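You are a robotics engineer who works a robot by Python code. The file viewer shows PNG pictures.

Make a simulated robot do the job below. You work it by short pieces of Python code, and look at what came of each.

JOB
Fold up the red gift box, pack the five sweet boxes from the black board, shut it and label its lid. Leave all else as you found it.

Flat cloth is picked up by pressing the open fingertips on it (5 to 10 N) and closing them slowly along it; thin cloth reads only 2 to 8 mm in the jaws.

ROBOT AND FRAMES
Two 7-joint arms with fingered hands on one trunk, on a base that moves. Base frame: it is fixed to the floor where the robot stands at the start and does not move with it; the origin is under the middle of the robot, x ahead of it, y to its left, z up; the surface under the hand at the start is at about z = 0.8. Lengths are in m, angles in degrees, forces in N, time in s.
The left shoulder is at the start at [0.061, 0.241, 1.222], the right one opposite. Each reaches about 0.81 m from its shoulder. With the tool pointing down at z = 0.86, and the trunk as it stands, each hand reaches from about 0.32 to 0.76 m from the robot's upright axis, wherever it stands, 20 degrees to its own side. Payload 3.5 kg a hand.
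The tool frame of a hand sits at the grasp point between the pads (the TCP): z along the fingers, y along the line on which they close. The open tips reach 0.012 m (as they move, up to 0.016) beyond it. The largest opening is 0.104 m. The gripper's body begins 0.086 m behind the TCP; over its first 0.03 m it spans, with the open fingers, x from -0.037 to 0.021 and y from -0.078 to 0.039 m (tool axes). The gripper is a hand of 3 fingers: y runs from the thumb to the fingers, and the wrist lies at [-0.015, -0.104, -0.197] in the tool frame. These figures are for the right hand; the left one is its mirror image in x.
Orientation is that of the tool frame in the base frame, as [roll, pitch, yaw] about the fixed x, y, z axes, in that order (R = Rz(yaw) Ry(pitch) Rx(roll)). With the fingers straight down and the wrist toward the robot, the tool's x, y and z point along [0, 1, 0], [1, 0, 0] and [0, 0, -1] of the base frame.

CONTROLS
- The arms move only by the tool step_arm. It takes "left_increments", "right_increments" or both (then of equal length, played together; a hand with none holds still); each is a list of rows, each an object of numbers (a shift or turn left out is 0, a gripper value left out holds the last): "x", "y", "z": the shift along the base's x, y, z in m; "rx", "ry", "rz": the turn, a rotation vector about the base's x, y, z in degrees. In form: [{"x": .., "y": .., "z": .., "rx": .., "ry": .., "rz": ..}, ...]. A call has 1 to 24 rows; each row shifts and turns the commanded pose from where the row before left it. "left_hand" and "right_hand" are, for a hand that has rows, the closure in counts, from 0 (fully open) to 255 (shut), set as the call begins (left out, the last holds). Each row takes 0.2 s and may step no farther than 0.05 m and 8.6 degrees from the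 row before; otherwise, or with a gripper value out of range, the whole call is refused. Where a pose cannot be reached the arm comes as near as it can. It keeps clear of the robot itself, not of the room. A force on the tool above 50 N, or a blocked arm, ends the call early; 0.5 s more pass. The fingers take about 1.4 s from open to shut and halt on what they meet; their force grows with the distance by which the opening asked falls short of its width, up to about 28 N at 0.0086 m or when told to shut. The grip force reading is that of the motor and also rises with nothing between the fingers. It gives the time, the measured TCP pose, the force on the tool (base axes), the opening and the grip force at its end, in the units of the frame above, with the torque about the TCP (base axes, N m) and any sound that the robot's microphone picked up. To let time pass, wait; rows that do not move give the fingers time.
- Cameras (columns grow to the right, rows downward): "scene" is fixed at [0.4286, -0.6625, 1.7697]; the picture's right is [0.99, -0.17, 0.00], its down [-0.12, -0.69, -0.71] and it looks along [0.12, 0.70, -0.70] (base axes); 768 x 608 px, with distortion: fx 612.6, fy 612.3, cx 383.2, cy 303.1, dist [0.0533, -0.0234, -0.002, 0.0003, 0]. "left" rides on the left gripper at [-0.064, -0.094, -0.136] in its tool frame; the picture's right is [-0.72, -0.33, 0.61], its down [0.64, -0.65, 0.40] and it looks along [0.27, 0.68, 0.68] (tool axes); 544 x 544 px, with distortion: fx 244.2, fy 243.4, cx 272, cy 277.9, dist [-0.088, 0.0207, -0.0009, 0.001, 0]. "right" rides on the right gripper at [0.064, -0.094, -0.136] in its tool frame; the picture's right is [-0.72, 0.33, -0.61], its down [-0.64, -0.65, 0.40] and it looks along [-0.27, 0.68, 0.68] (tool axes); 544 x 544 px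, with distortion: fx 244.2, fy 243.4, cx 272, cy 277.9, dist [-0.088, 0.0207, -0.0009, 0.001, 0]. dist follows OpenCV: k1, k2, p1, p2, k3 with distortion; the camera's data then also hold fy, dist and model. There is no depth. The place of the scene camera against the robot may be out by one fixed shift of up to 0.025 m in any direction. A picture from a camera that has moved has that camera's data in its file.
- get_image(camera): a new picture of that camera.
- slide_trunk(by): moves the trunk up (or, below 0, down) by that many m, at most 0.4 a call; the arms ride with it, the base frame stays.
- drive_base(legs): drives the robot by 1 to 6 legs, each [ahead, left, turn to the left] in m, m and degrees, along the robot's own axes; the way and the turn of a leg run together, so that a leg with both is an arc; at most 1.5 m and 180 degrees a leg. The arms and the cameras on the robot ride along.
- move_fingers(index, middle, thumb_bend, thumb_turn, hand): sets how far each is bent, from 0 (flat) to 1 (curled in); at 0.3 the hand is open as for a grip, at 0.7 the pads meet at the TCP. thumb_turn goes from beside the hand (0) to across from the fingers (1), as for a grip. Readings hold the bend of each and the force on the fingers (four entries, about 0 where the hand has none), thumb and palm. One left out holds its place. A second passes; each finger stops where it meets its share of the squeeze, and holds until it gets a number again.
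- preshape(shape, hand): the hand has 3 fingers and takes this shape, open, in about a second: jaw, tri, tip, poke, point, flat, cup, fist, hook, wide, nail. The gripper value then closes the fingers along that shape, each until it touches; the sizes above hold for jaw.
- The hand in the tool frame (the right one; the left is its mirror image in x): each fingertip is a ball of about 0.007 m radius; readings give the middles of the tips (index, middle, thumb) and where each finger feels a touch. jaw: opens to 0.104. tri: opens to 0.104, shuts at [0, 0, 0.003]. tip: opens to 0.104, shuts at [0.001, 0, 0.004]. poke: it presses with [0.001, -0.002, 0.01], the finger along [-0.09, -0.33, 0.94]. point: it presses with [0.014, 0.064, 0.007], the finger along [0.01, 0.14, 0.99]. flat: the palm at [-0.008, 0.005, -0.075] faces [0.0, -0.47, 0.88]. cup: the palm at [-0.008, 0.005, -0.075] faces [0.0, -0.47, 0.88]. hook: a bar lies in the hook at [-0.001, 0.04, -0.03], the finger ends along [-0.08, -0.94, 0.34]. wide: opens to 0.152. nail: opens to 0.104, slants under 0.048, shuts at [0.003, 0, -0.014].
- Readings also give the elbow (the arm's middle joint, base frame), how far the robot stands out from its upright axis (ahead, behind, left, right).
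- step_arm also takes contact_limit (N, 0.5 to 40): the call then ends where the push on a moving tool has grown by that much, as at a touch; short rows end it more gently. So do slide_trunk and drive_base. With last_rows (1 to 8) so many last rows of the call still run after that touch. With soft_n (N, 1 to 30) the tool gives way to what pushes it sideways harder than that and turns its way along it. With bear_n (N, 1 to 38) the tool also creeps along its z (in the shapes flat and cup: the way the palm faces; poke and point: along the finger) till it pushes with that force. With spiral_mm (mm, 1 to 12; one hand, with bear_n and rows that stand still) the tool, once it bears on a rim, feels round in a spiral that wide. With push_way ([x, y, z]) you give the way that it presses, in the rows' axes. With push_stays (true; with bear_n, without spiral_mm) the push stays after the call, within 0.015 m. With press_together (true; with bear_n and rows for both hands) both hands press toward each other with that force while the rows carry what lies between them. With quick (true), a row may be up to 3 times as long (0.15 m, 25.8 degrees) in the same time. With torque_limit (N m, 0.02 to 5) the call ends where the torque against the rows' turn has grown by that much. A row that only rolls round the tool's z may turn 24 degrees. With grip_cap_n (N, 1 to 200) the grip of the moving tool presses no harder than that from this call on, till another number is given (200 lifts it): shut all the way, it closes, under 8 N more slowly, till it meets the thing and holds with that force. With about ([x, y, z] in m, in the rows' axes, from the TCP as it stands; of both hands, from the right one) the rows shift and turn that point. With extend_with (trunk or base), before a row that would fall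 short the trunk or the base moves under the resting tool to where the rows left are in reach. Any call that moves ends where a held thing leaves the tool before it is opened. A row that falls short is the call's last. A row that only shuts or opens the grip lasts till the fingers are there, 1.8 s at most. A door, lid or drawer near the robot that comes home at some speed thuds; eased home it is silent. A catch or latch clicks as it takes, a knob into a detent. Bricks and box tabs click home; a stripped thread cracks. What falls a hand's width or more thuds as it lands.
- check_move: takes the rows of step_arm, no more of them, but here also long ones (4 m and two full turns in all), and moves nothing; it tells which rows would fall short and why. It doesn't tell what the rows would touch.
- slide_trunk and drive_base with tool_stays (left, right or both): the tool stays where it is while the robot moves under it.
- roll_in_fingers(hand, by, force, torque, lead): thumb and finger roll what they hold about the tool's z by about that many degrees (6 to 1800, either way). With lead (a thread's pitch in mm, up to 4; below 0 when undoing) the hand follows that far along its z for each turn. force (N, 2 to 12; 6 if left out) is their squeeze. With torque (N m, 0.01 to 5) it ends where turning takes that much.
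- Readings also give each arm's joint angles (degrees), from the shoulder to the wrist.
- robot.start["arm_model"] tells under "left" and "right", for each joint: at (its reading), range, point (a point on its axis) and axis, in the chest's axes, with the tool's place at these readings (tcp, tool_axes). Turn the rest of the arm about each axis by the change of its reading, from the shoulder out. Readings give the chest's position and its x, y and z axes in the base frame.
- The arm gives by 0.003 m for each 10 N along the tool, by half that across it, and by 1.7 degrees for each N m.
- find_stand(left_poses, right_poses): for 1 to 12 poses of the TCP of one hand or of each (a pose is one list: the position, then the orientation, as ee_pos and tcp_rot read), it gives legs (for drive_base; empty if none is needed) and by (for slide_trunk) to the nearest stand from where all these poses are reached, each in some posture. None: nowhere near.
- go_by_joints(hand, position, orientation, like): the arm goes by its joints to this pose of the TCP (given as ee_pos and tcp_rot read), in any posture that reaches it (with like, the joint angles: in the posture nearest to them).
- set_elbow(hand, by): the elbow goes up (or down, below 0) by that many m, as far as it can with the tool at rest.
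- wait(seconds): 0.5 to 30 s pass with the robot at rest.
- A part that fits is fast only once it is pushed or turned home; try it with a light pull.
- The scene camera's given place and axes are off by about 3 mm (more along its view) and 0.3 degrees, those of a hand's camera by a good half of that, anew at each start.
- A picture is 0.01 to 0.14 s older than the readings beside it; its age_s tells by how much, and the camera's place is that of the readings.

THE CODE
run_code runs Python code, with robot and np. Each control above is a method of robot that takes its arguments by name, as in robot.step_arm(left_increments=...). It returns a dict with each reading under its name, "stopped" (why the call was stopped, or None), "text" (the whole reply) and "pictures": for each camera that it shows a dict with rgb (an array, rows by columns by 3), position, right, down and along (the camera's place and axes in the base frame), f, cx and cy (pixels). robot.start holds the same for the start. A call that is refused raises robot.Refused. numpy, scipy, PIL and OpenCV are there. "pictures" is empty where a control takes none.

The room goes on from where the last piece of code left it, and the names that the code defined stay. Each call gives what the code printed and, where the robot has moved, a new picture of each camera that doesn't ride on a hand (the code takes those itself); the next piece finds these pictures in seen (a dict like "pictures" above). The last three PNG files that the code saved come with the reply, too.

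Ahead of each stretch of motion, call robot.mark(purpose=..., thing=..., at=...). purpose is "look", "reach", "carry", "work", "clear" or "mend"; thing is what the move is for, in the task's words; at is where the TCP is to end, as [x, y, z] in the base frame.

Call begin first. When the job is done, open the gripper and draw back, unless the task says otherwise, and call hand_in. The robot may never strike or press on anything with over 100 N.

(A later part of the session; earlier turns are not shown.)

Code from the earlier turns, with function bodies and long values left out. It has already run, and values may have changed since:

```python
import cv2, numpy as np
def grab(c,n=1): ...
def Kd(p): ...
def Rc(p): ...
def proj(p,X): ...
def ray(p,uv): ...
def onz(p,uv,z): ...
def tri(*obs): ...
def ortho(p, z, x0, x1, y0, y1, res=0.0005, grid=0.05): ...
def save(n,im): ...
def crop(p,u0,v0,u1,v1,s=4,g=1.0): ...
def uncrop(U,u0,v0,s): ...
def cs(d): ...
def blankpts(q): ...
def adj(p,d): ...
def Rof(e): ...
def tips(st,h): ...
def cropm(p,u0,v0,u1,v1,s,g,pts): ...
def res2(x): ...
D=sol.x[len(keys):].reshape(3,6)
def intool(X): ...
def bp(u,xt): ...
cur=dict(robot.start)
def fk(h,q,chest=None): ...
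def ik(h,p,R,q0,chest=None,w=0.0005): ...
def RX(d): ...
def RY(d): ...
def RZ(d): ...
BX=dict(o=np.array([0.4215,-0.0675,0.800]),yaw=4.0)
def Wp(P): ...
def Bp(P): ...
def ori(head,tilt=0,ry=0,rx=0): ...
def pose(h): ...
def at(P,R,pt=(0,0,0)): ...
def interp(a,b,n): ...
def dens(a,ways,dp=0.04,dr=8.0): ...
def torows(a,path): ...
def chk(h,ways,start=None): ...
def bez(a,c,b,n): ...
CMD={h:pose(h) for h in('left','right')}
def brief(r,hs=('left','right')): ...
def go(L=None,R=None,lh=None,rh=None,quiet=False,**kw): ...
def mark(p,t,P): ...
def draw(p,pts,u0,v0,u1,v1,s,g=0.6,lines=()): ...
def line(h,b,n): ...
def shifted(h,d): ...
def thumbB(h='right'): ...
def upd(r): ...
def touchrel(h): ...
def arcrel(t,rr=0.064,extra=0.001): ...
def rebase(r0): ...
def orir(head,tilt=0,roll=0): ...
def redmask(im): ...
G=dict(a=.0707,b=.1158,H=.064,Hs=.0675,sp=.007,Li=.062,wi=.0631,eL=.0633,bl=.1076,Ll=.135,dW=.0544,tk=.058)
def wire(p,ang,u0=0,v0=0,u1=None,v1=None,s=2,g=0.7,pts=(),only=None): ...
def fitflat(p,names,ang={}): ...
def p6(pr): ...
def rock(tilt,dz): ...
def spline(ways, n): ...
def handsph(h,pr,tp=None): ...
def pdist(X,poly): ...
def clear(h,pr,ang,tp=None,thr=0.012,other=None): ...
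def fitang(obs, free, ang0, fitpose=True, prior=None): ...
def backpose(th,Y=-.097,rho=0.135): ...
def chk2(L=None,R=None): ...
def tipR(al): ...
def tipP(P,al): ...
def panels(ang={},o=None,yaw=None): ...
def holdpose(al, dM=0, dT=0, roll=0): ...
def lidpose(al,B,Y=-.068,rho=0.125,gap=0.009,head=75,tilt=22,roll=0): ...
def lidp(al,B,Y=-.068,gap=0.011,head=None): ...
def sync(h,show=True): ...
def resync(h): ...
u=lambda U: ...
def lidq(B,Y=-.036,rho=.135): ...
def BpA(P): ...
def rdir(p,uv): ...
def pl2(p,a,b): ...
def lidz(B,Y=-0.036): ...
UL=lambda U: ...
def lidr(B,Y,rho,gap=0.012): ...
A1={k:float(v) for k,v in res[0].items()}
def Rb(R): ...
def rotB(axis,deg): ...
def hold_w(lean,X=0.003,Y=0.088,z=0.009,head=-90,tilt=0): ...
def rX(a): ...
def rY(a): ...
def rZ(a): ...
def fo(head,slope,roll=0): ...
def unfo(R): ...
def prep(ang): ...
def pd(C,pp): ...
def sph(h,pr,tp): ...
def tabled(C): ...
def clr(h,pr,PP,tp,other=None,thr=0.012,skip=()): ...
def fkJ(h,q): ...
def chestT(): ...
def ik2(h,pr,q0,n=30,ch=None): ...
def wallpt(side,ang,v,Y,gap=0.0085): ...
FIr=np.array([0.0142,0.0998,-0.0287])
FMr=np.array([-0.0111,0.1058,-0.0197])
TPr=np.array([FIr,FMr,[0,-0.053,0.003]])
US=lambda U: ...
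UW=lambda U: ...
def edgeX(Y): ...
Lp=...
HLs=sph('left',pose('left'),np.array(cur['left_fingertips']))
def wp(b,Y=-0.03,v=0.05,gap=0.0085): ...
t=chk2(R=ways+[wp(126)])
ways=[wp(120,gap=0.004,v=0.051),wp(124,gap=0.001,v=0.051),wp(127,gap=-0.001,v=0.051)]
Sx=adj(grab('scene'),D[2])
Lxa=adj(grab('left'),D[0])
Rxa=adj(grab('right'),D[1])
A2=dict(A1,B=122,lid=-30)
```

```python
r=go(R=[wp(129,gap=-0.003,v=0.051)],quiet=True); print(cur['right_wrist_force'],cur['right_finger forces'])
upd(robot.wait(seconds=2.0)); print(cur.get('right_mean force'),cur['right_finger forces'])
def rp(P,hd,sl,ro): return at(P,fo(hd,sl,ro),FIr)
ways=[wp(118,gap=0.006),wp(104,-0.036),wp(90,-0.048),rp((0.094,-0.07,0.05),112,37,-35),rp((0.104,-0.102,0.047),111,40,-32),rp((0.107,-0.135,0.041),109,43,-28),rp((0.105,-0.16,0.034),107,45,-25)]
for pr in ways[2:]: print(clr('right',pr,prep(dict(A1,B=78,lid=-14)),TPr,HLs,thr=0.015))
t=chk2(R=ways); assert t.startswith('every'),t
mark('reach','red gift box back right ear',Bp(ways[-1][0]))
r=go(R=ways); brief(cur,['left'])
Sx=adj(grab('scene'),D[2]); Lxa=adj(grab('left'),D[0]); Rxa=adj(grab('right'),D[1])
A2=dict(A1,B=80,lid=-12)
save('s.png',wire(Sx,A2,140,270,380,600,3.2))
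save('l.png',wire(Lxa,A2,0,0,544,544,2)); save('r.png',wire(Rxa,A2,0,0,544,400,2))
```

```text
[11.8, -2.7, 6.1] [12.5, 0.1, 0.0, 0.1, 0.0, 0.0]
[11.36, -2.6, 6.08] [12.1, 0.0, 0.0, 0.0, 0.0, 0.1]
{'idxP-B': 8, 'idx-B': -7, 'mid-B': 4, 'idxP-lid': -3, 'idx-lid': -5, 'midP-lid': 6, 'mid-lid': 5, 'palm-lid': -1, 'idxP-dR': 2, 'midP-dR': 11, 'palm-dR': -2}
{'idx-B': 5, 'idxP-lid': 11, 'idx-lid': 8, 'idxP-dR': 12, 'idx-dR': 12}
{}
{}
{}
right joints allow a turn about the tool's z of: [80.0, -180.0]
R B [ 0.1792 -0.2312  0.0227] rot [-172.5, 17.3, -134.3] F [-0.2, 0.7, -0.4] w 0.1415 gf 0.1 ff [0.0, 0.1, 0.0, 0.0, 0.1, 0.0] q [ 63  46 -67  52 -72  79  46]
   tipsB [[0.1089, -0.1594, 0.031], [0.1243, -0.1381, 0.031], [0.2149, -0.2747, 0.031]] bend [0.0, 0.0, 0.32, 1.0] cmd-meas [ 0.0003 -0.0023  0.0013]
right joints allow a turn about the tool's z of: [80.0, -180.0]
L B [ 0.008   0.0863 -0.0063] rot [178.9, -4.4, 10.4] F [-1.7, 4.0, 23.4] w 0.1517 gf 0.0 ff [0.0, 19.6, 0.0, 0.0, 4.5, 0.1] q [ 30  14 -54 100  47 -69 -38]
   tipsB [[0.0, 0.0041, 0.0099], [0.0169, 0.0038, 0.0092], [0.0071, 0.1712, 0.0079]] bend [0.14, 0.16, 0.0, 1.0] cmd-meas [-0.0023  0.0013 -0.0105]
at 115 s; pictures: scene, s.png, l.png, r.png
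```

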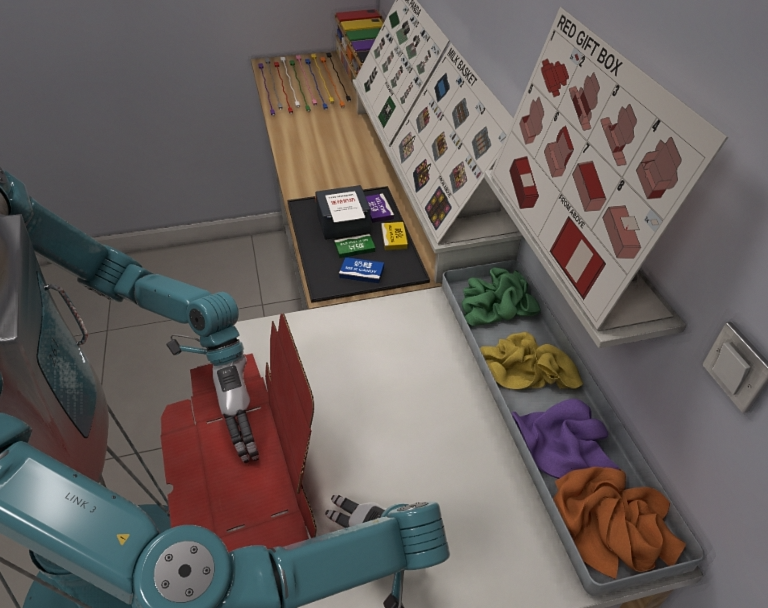

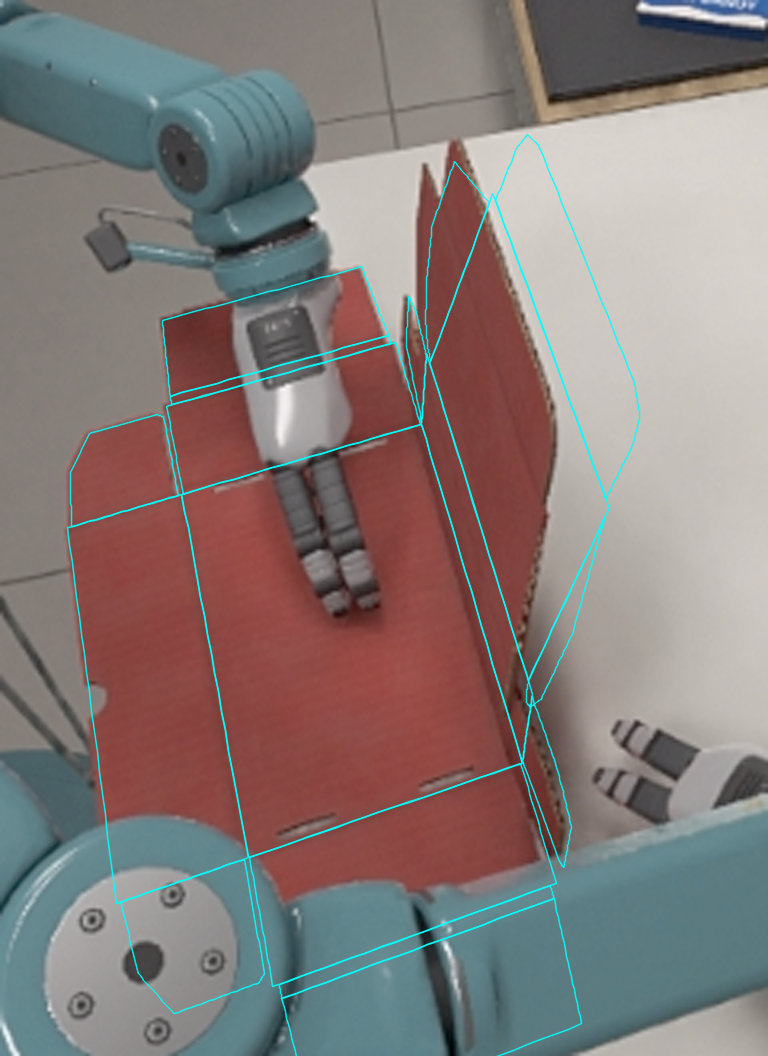

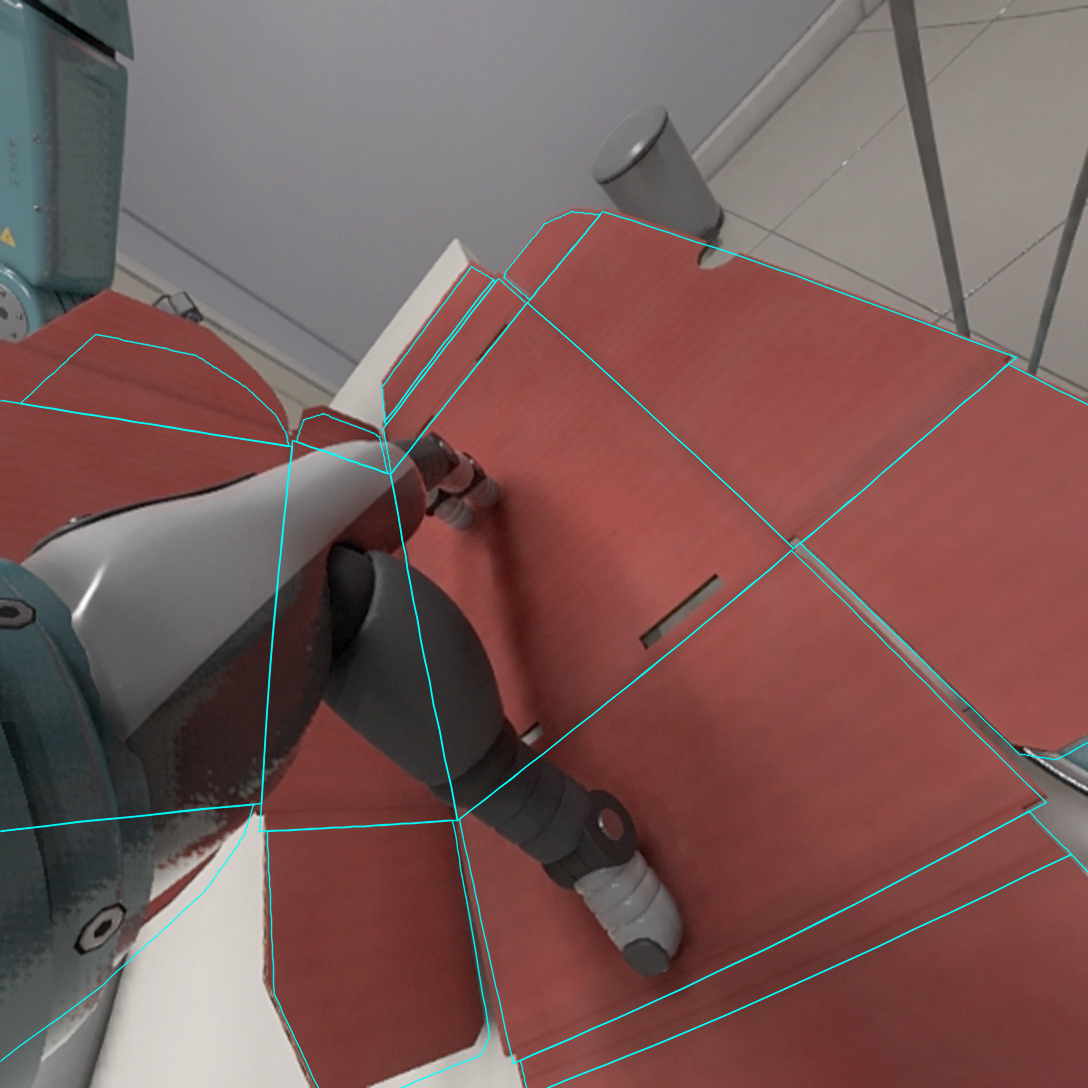

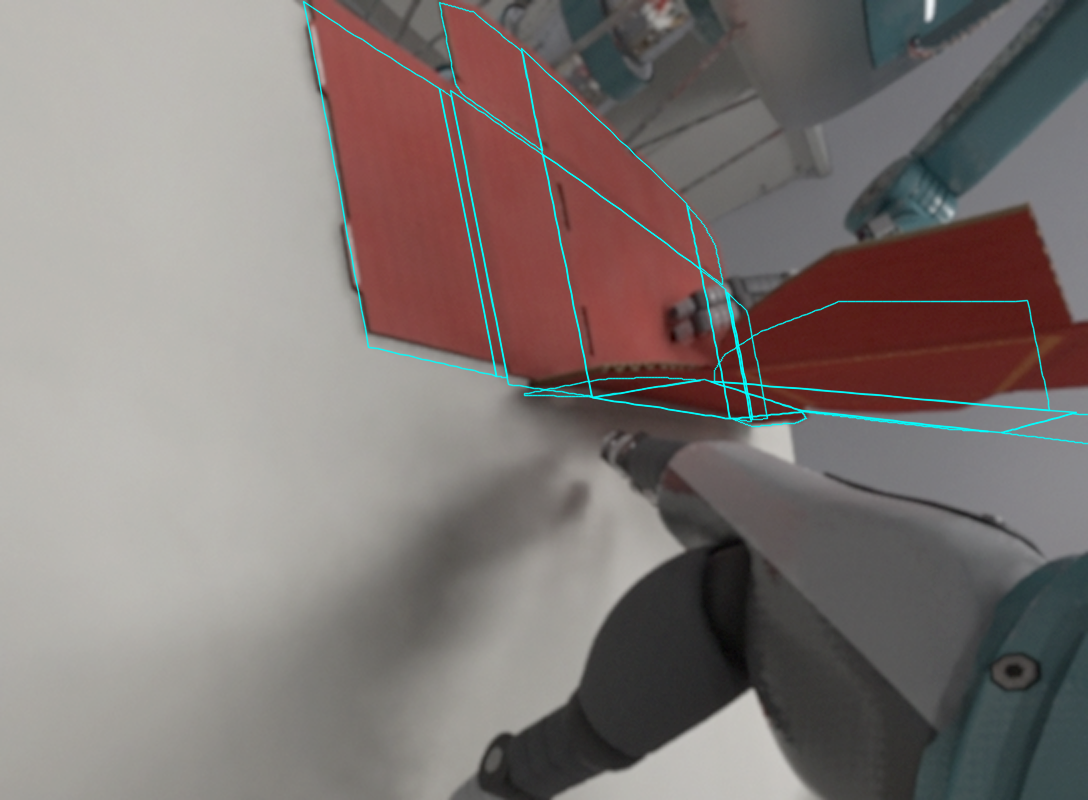

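```python
US=lambda U: uncrop(U,140,270,3.2); UW=lambda U: (U[0]/2,U[1]/2)
obs=[(Sx,'F',1,US((68,528))),(Sx,'iL',2,US((163,321))),(Sx,'iL',1,US((360,267))),(Sx,'base',3,US((180,495))),(Sx,'BeL',3,US((406,295))),(Sx,'dL',5,US((426,163))),(Sx,'lid',2,US((547,512))),(Sx,'BeR',2,US((560,865))),(Sx,'oR',1,US((541,880))),
(Lxa,'F',1,UW((1015,356))),(Lxa,'base',3,UW((793,541))),(Lxa,'dR',5,UW((108,291))),(Lxa,'BeL',4,UW((268,990))),(Lxa,'iR',2,UW((470,263))),
(Rxa,'iR',1,UW((368,332))),(Rxa,'dR',5,UW((1030,205))),(Rxa,'dR',4,UW((836,250))),(Rxa,'BeR',3,UW((607,367))),(Rxa,'BeR',2,UW((527,383)))]
res=fitang(obs,['B','lid','dR','dL','BeR','BeL'],dict(A1,B=81,lid=0))
BX['o']=res[1].copy(); BX['yaw']=float(res[2]); A1.update({k:float(v) for k,v in res[0].items()})
print([(Y,round(edgeX(Y),4)) for Y in (-0.25,-0.18,-0.15,-0.12,0,0.12,0.17,0.25)])
print(np.round(BpA(panels(A1)['dR']),4))
def earframe(side,sy,wall,e):
    # side 'B'/'F', sy=+1 left, -1 right; returns hinge foot, along-ear dir, up dir, outer normal (box frame)
    s=1 if side=='B' else -1; a=np.radians(wall); e=np.radians(e)
    up=np.array([s*np.cos(a),0,np.sin(a)]); nin=np.array([-s*np.sin(a),0,np.cos(a)]); oy=np.array([0,sy,0.])
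    d=oy*np.cos(e)+nin*np.sin(e); n=oy*np.sin(e)-nin*np.cos(e)
    return np.array([s*G['a'],sy*G['b'],0.0012]),d,up,n
def earpose(h,side,sy,wall,e,R,tp,u=0.047,v=0.024,extra=0.0):
    o,d,up,n=earframe(side,sy,wall,e); Rx_=Rb(R)
    t=[Rx_@tp[0],Rx_@tp[1]]; dn=(t[1]-t[0])@n; w=1/(1+np.exp(np.clip(dn/0.005,-20,20)))
    ref=(1-w)*tp[0]+w*tp[1]; uu=u-0.007*4*w*(1-w)
    key=side+'e'+('L' if sy>0 else 'R'); pp=prep({side:wall,key:e})[key]
    g=0.035
    for it in range(40):
        pr=at(o+uu*d+v*up+g*n,R,ref); nm,C,r=sph(h,pr,tp); m=np.isin(nm,['idx','mid','idxP','midP'])
        dd=(pd(C[m],pp)-r[m]-0.0008).min()
        if dd<2e-4: break
        g-=dd*0.9
    return at(o+uu*d+v*up+(g+extra)*n,R,ref)
HLs=sph('left',pose('left'),np.array(cur['left_fingertips']))
ER=[]
for e,wall,hd,sl,ro,ex in ((-4,81,106,45,-24,0.006),(5,86,105,45,-22,0),(22,90,103,46,-20,0),(42,90,100,46,-17,0),(62,88,96,47,-14,0),(82,85,91,47,-11,0),(102,82,86,48,-8,0),(120,80,81,48,-5,0),(135,78,77,48,-3,0),(147,76,74,48,0,0)):
    pr=earpose('right','B',-1,wall,e,fo(hd,sl,ro),TPr,extra=ex); ER.append(pr)
    print(e,np.round(Bp(pr[0]+pr[1]@FIr),3),np.round(Bp(pr[0]+pr[1]@FMr),3),clr('right',pr,prep(dict(A1,B=wall,BeR=e)),TPr,HLs,thr=0.012))
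print(chk2(R=ER))
```

```text
{'B': 82.9, 'lid': -5.1, 'BeL': -7.2, 'BeR': -2.0, 'dR': 31.6, 'dL': -5.1, 'tuck': -1.6} [ 0.293  -0.0525  0.8005] 10.49 res [0.5 0.4 0.3 0.3 1.2 0.  2.3 1.1 4.3 0.8 3.  1.4 3.2 0.9 6.1 3.1 3.6 4.8
 2. ]
[(-0.25, np.float64(-0.0621)), (-0.18, np.float64(-0.0539)), (-0.15, np.float64(-0.0504)), (-0.12, np.float64(-0.0469)), (0, np.float64(-0.0329)), (0.12, np.float64(-0.0188)), (0.17, np.float64(-0.013)), (0.25, np.float64(-0.0036))]
[[ 0.079  -0.1076  0.0667]
 [ 0.0748 -0.1153  0.0696]
 [ 0.0698 -0.1263  0.0789]
 [ 0.0654 -0.14    0.0983]
 [ 0.0632 -0.1539  0.1284]
 [ 0.0737 -0.1539  0.1769]
 [ 0.1056 -0.1076  0.1898]]
-4 [ 0.091 -0.162  0.022] [ 0.111 -0.143  0.02 ] {'idx-BeR': 6, 'thb-table': 8}
5 [ 0.076 -0.163  0.025] [ 0.097 -0.145  0.022] {'idx-BeR': 0, 'thb-table': 9}
22 [ 0.06  -0.162  0.025] [ 0.082 -0.145  0.022] {'idx-BeR': 0, 'thb-table': 10}
42 [ 0.045 -0.156  0.026] [ 0.067 -0.142  0.022] {'idx-BeR': 0, 'mid-BeR': 7, 'thb-table': 9}
62 [ 0.029 -0.147  0.029] [ 0.053 -0.135  0.023] {'idx-BeR': 0, 'mid-BeR': 1}
82 [ 0.014 -0.137  0.033] [ 0.04  -0.128  0.027] {'idx-BeR': 5, 'mid-BeR': 0}
102 [ 0.006 -0.12   0.038] [ 0.032 -0.115  0.031] {'idx-BeR': 11, 'mid-BeR': 0}
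120 [ 0.007 -0.102  0.04 ] [ 0.033 -0.1    0.032] {'mid-BeR': 0}
135 [ 0.012 -0.089  0.041] [ 0.038 -0.089  0.033] {'mid-BeR': 0}
147 [ 0.02  -0.079  0.042] [ 0.046 -0.081  0.032] {'mid-BeR': 0}
every row is in reach
right fingertips at the last pose, as now bent (base frame): [[0.328, -0.129, 0.84], [0.353, -0.124, 0.832], [0.332, -0.286, 0.834]]
at 115 s; pictures: scene
```

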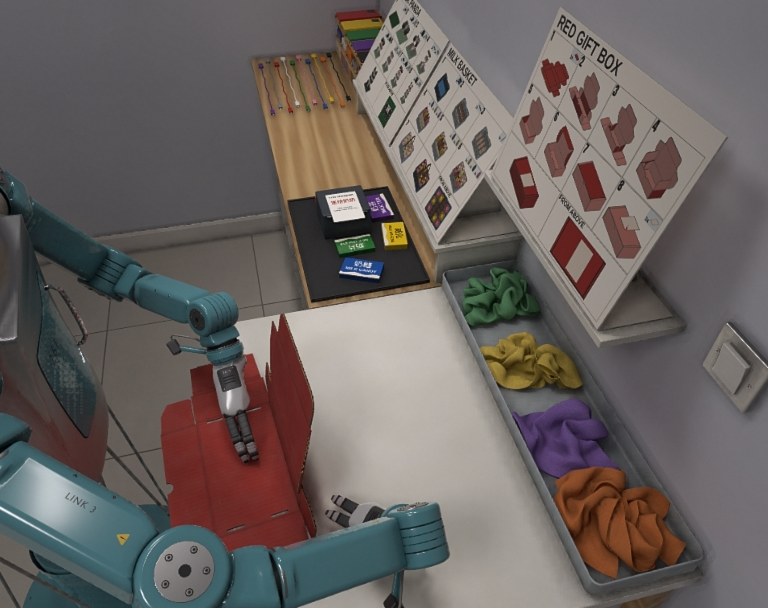

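```python
resync('right')
mark('work','red gift box back right ear',Bp(ER[-1][0]))
r=go(R=dens(CMD['right'],ER)); print(cur['right_touch'])
Sx=adj(grab('scene'),D[2]); Lxa=adj(grab('left'),D[0]); Rxa=adj(grab('right'),D[1])
A2=dict(A1,B=78,BeR=147)
save('s.png',wire(Sx,A2,200,400,340,600,5))
save('l.png',wire(Lxa,A2,80,100,300,300,5)); save('r.png',wire(Rxa,A2,150,100,450,350,4))
```

```text
right joints allow a turn about the tool's z of: [20.0, -260.0]
R B [ 0.0054 -0.1813  0.0275] rot [-172.5, 0.1, 174.6] F [-0.7, -1.5, -0.4] w 0.1417 gf 0.5 ff [0.0, 0.7, 0.0, 0.0, 0.0, 0.1] q [ 46  77 -71 114 -90  44 134]
   tipsB [[0.0201, -0.0823, 0.0402], [0.0442, -0.0806, 0.033], [-0.0039, -0.237, 0.0342]] bend [0.0, 0.0, 0.32, 1.0] cmd-meas [-0.     -0.0002 -0.0002]
[None, [-0.014, 0.114, -0.0179], None]
at 118 s; pictures: scene, s.png, l.png, r.png
```

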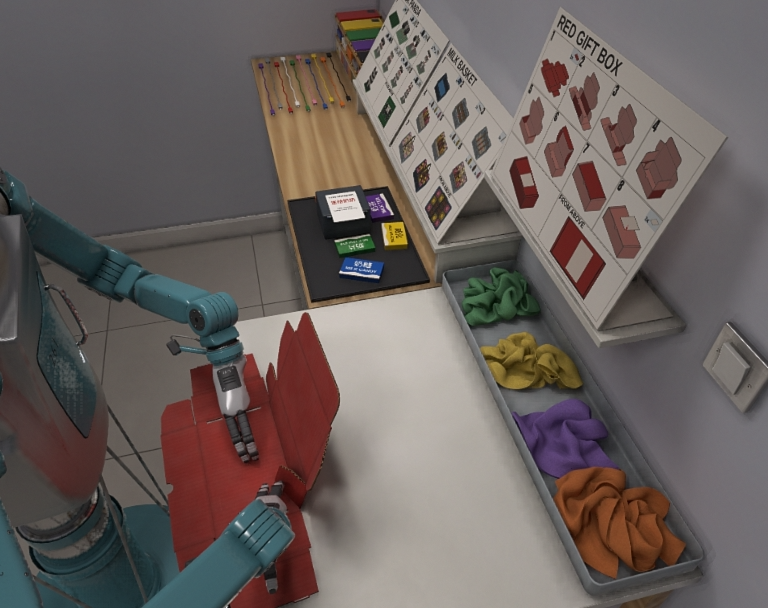

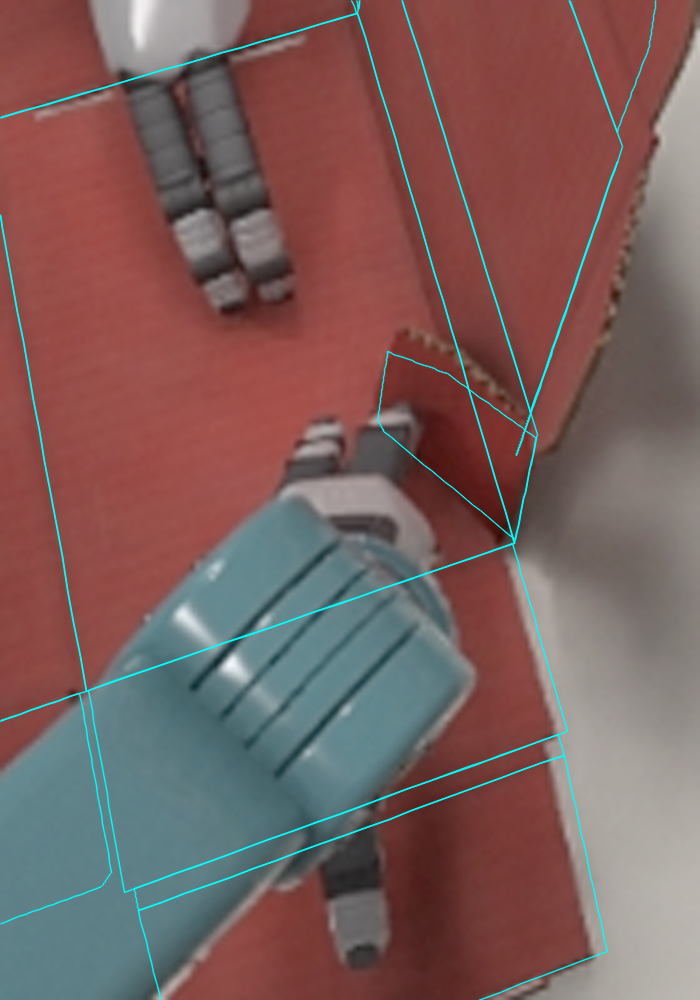

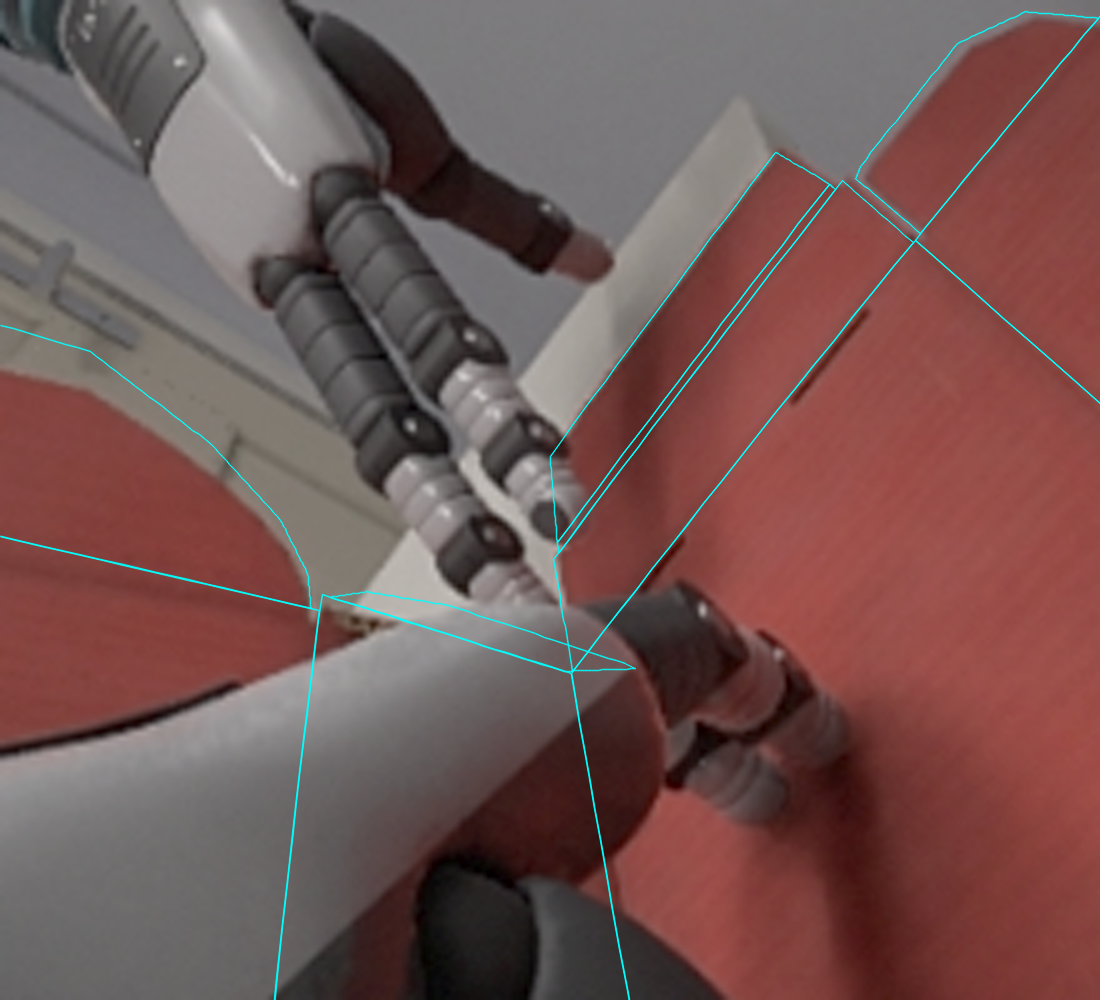

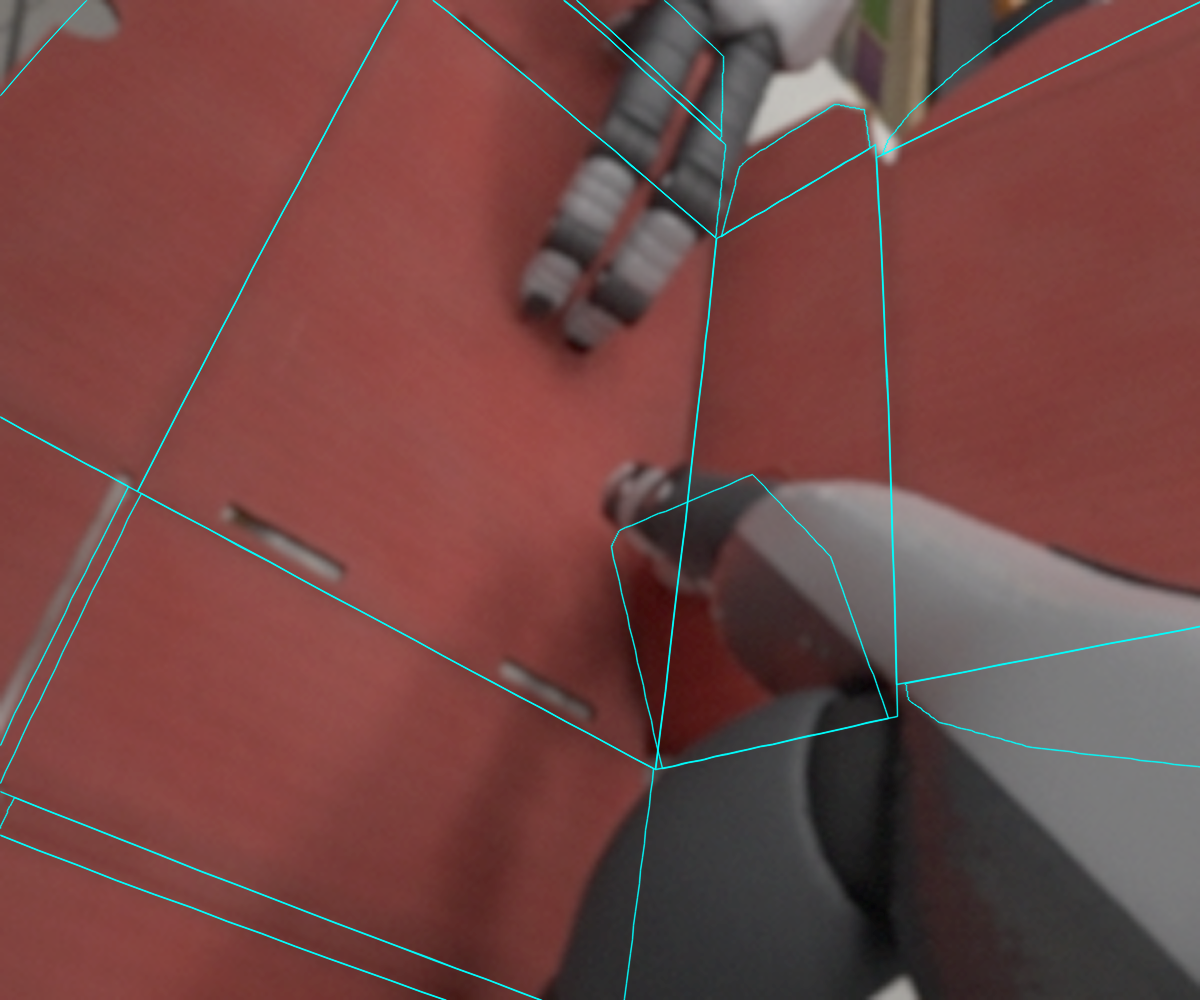

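```python
def rm(P,hd,sl,ro=0): return at(P,fo(hd,sl,ro),FMr)
def fw(F,v=0.052,Y=-0.04,gap=0.0085):
    return rm(wallpt('F',F,v,Y,gap),np.interp(F,[0,143],[57,62]),np.interp(F,[0,40,100,143],[-6,0,12,24]))
T1=[rm((0.036,-0.098,0.034),74,48),rm((0.022,-0.122,0.038),73,47),rm((-0.005,-0.138,0.044),71,44),rm((-0.045,-0.138,0.049),68,37),rm((-0.085,-0.126,0.047),65,29),rm((-0.122,-0.108,0.038),62,21),rm((-0.150,-0.088,0.021),60,13),rm((-0.160,-0.072,-0.002),58,5),rm((-0.150,-0.058,-0.018),57,-2),rm((-0.128,-0.044,-0.019),57,-6)]
PPa=prep(dict(A1,BeR=84))
for pr in T1: print(np.round(Bp(pr[0]+pr[1]@FMr),3),np.round(Bp(pr[0]+pr[1]@TPr[2]),3),clr('right',pr,PPa,TPr,HLs,thr=0.014))
FW=[fw(F) for F in (-4,8,22,40,58,76,94,110,124,135,143)]
for F,pr in zip((-4,8,22,40,58,76,94,110,124,135,143),FW): 
    PP=prep(dict(A1,BeR=84,F=F)); print(F,np.round(Bp(pr[0]+pr[1]@FMr),3),clr('right',pr,PP,TPr,HLs,thr=0.014))
print('holder',clr('left',pose('left'),PP,np.array(cur['left_fingertips']),thr=0.02))
p1=dens(CMD['right'],T1,0.048,8.4); print(len(p1),chk2(R=p1+FW))
```

```text
[ 0.036 -0.098  0.034] [-0.019 -0.249  0.034] {'idxP-BeR': 12, 'idx-BeR': 5, 'midP-BeR': 3, 'mid-BeR': -8}
[ 0.022 -0.122  0.038] [-0.036 -0.272  0.035] {'idx-BeR': 9, 'mid-BeR': -7}
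[-0.005 -0.138  0.044] [-0.068 -0.286  0.032] {}
[-0.045 -0.138  0.049] [-0.114 -0.28   0.018] {}
[-0.085 -0.126  0.047] [-0.159 -0.259 -0.006] {}
[-0.122 -0.108  0.038] [-0.199 -0.229 -0.035] {}
[-0.15  -0.088  0.021] [-0.225 -0.196 -0.071] {}
[-0.16  -0.072 -0.002] [-0.231 -0.165 -0.112] {}
[-0.15  -0.058 -0.018] [-0.215 -0.138 -0.141] {}
[-0.128 -0.044 -0.019] [-0.188 -0.117 -0.149] {'mid-F': 12}
-4 [-0.122 -0.04  -0.011] {'idx-F': 8, 'midP-F': 8, 'mid-F': 1}
8 [-0.123 -0.04   0.   ] {'idx-F': 10, 'midP-F': 10, 'mid-F': 1}
22 [-0.122 -0.04   0.013] {'idx-F': 14, 'midP-F': 12, 'mid-F': 1}
40 [-0.116 -0.04   0.028] {'mid-F': 1}
58 [-0.105 -0.04   0.041] {'mid-F': 1}
76 [-0.092 -0.04   0.05 ] {'mid-F': 1}
94 [-0.076 -0.04   0.054] {'mid-F': 1}
110 [-0.061 -0.04   0.053] {'mid-F': 1}
124 [-0.049 -0.04   0.049] {'mid-F': 1}
135 [-0.04  -0.04   0.044] {'mid-F': 1}
143 [-0.034 -0.04   0.039] {'mid-F': 1}
holder {'idx-base': 1, 'mid-base': 0, 'idxP-F': 9, 'idx-F': 8, 'thbP-FeL': 16, 'thb-FeL': 17, 'thb-oL': -2, 'thb-sL': 5, 'thb-iL': 12, 'idx-table': 3, 'mid-table': 2, 'thb-table': 0}
13 every row is in reach
right fingertips at the last pose, as now bent (base frame): [[0.24, -0.101, 0.844], [0.266, -0.098, 0.839], [0.216, -0.24, 0.775]]
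at 118 s; pictures: scene
```

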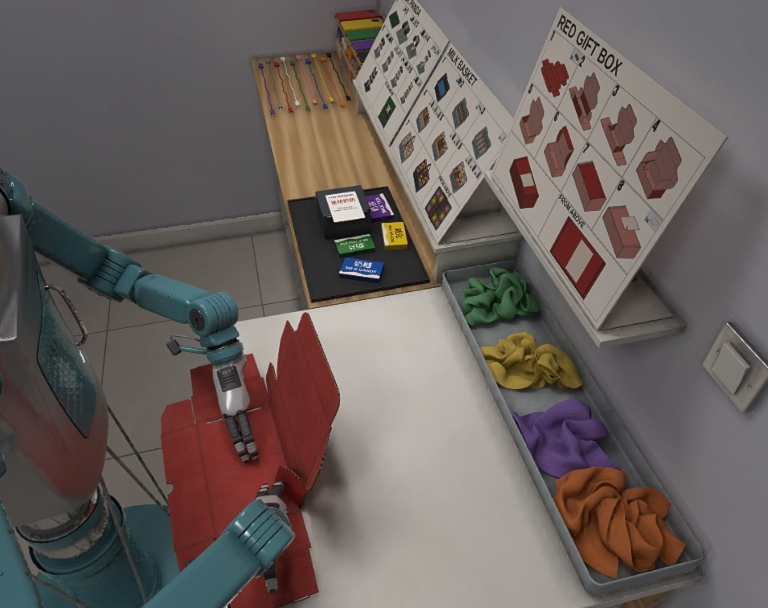

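```python
mark('reach','red gift box front wall',Bp(p1[-1][0]))
r=go(R=p1)
Sx=adj(grab('scene'),D[2]); Lxa=adj(grab('left'),D[0]); Rxa=adj(grab('right'),D[1])
A2=dict(A1,BeR=84)
save('s.png',wire(Sx,A2,140,290,360,608,3.4))
save('l.png',wire(Lxa,A2,0,60,544,544,2)); save('r.png',wire(Rxa,A2,150,50,450,350,3.5))
```

```text
right joints allow a turn about the tool's z of: [150.0, -110.0]
R B [-0.1684 -0.0872 -0.1076] rot [133.7, 0.2, 157.4] F [-0.1, 1.2, -0.2] w 0.1421 gf 0.0 ff [0.1, 0.0, 0.1, 0.1, 0.0, 0.0] q [  25   52 -119   76   55   74  -21]
   tipsB [[-0.1535, -0.0396, -0.0194], [-0.1272, -0.0434, -0.0175], [-0.184, -0.1231, -0.1489]] bend [0.0, 0.0, 0.32, 1.0] cmd-meas [-0.0011 -0.0007 -0.0012]
at 121 s; pictures: scene, s.png, l.png, r.png
```

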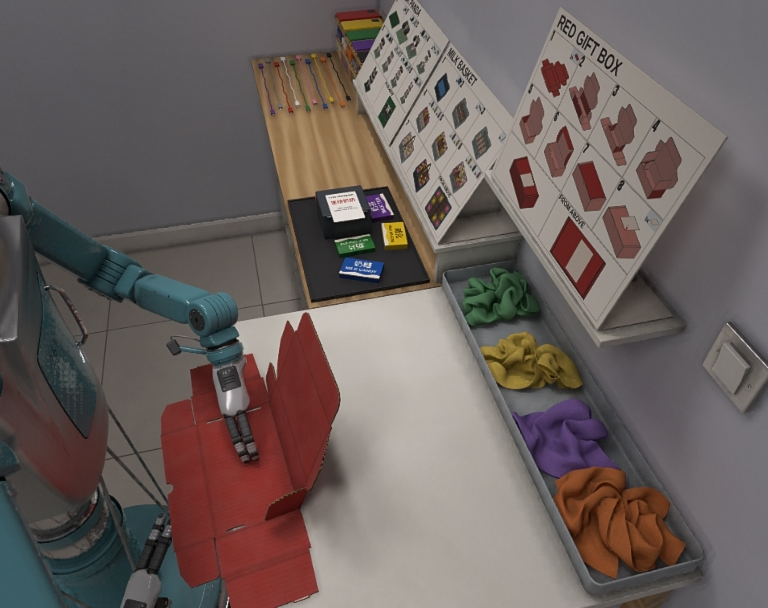

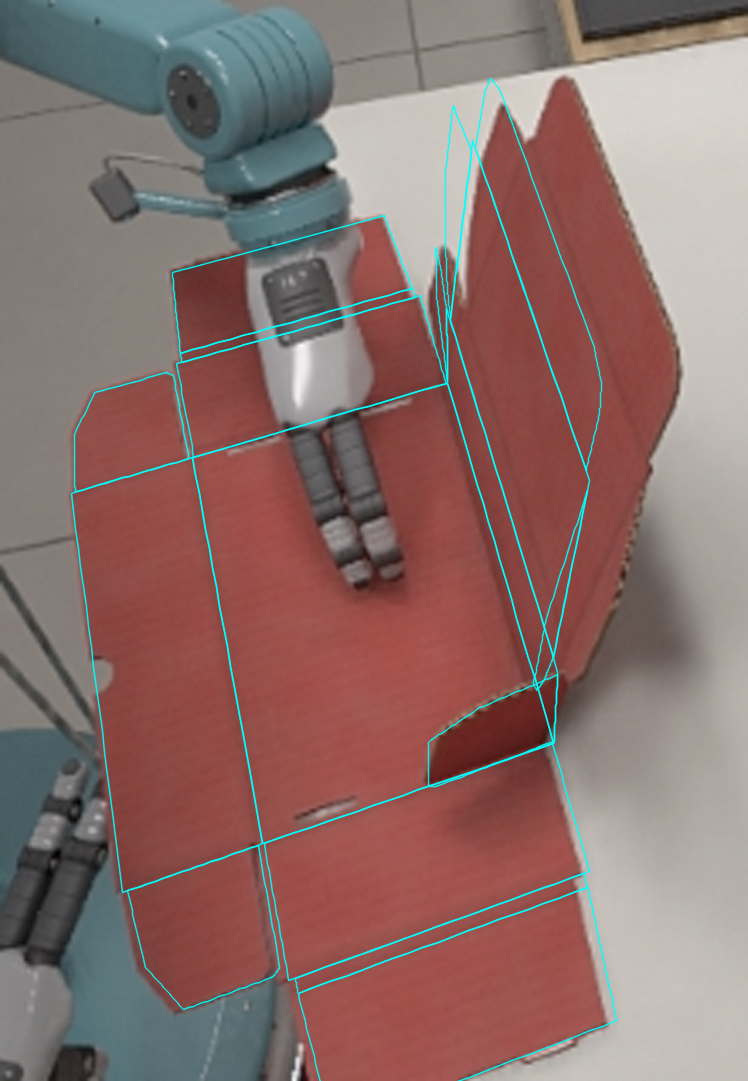

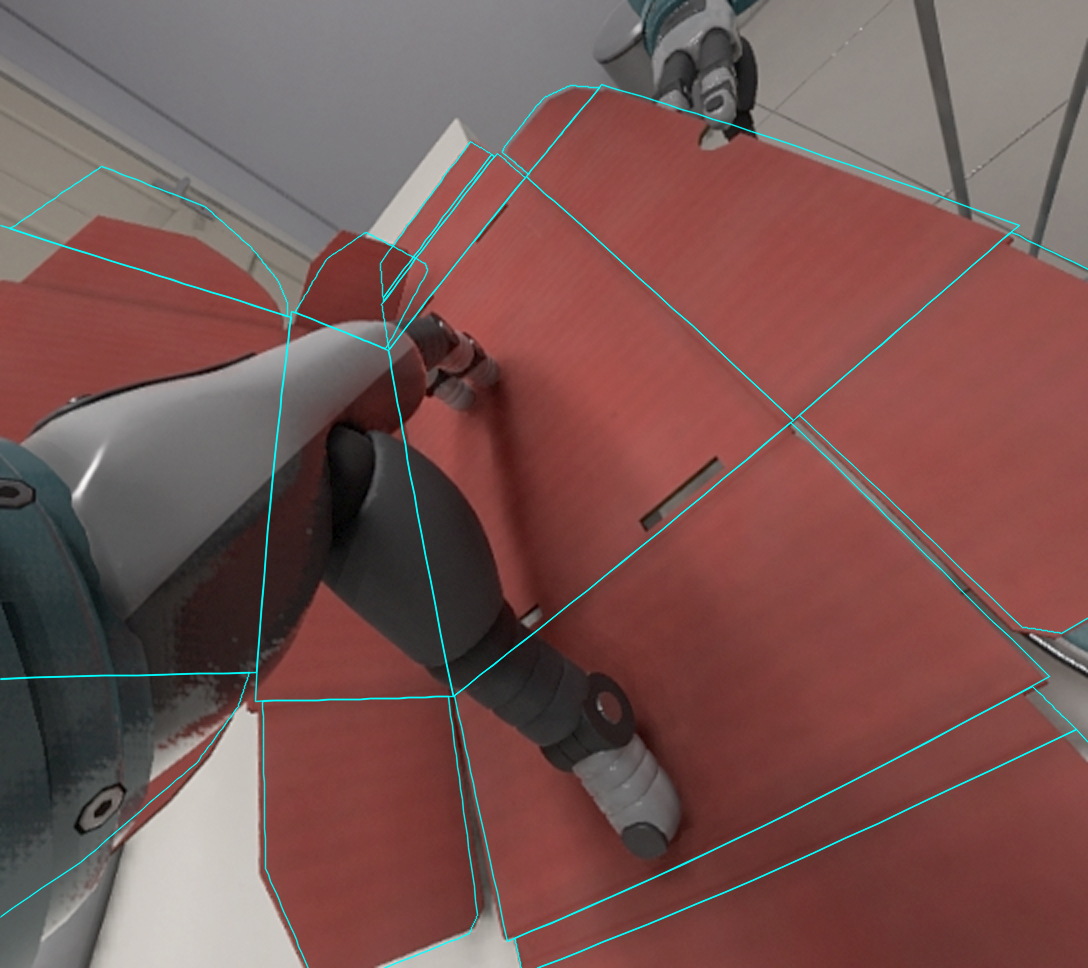

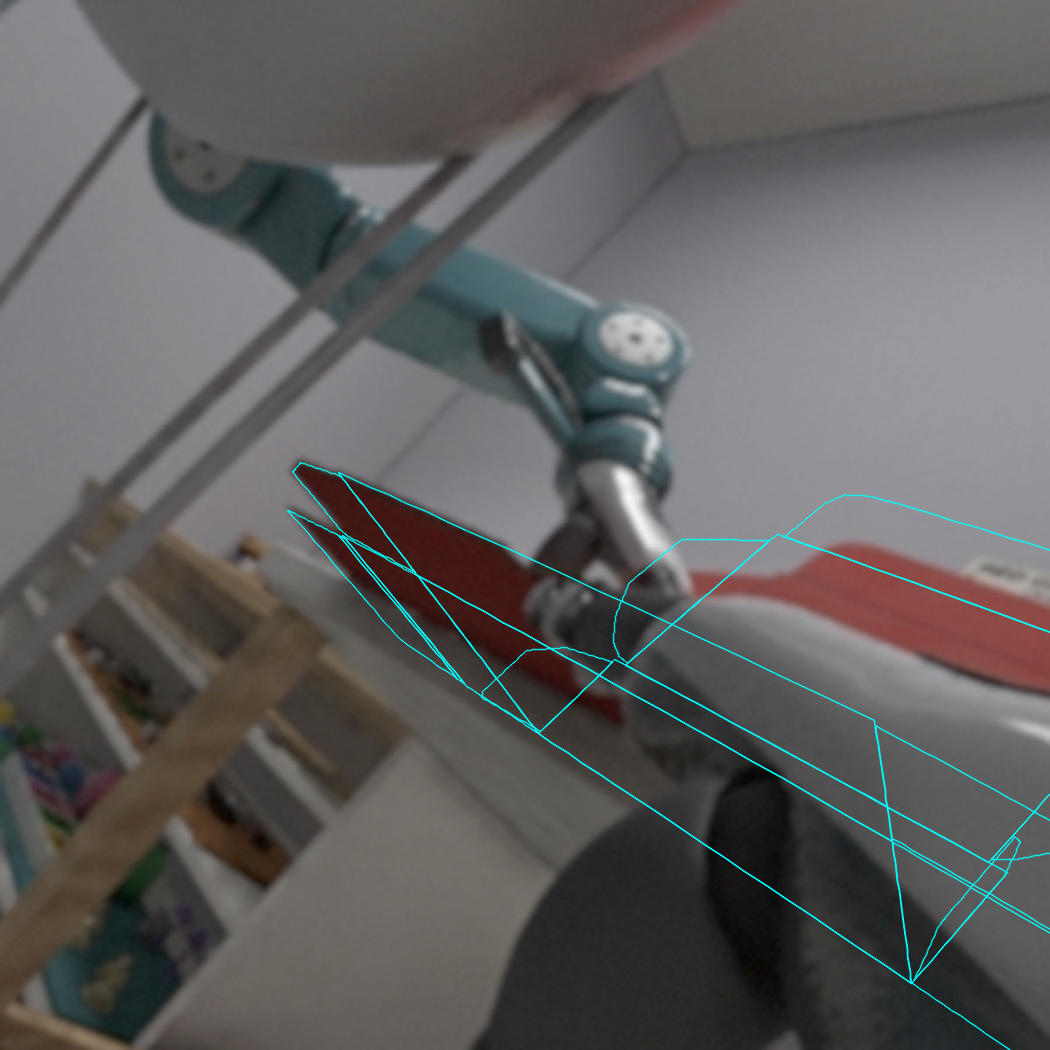

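```python
BX['o']=np.array([0.2918,-0.0525,0.8005]); BX['yaw']=9.9
A1.update(B=77,lid=-11,BeR=86)
Fs=(-4,6,18,30,44,60,77,94,110,123,134,141)
FW=[fw(F,v=np.interp(F,[0,60,141],[0.051,0.051,0.049])) for F in Fs]
t=chk2(R=FW); assert t.startswith('every'),t
mark('work','red gift box front wall',Bp(FW[-1][0]))
r=go(R=FW); print(cur['right_touch']); brief(cur,['left'])
Sx=adj(grab('scene'),D[2]); Lxa=adj(grab('left'),D[0]); Rxa=adj(grab('right'),D[1])
A2=dict(A1,F=140)
save('s.png',wire(Sx,A2,140,290,360,608,3.4))
save('l.png',wire(Lxa,A2,0,60,544,544,2)); save('r.png',wire(Rxa,A2,150,50,544,450,2.5))
```

```text
right joints allow a turn about the tool's z of: [0.0, 0.0]
R B [-0.0952 -0.1175 -0.0087] rot [162.8, 0.4, 162.5] F [-4.8, -1.9, 1.6] w 0.1428 gf 2.4 ff [0.0, 4.4, 0.0, 0.0, 0.1, 0.1] q [  54   83 -115  122   57   12  -19]
   tipsB [[-0.0679, -0.0351, 0.0453], [-0.0476, -0.0348, 0.0418], [-0.1142, -0.1682, -0.026]] bend [0.0, 0.0, 0.32, 1.0] cmd-meas [ 0.0027 -0.0014 -0.0017]
[None, [-0.0092, 0.1059, -0.0162], None]
right joints allow a turn about the tool's z of: [0.0, 0.0]
L B [ 0.0086  0.0855 -0.0062] rot [179.1, -4.5, 10.6] F [-0.5, 3.7, 23.4] w 0.1518 gf 0.2 ff [0.0, 19.5, 0.0, 0.0, 4.5, 0.0] q [ 30  14 -54 100  46 -69 -38]
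   tipsB [[0.0019, 0.0031, 0.0097], [0.0188, 0.0031, 0.0091], [0.0064, 0.1703, 0.0083]] bend [0.14, 0.16, 0.0, 1.0] cmd-meas [-0.0024  0.002  -0.0106]
at 124 s; pictures: scene, s.png, l.png, r.png
```

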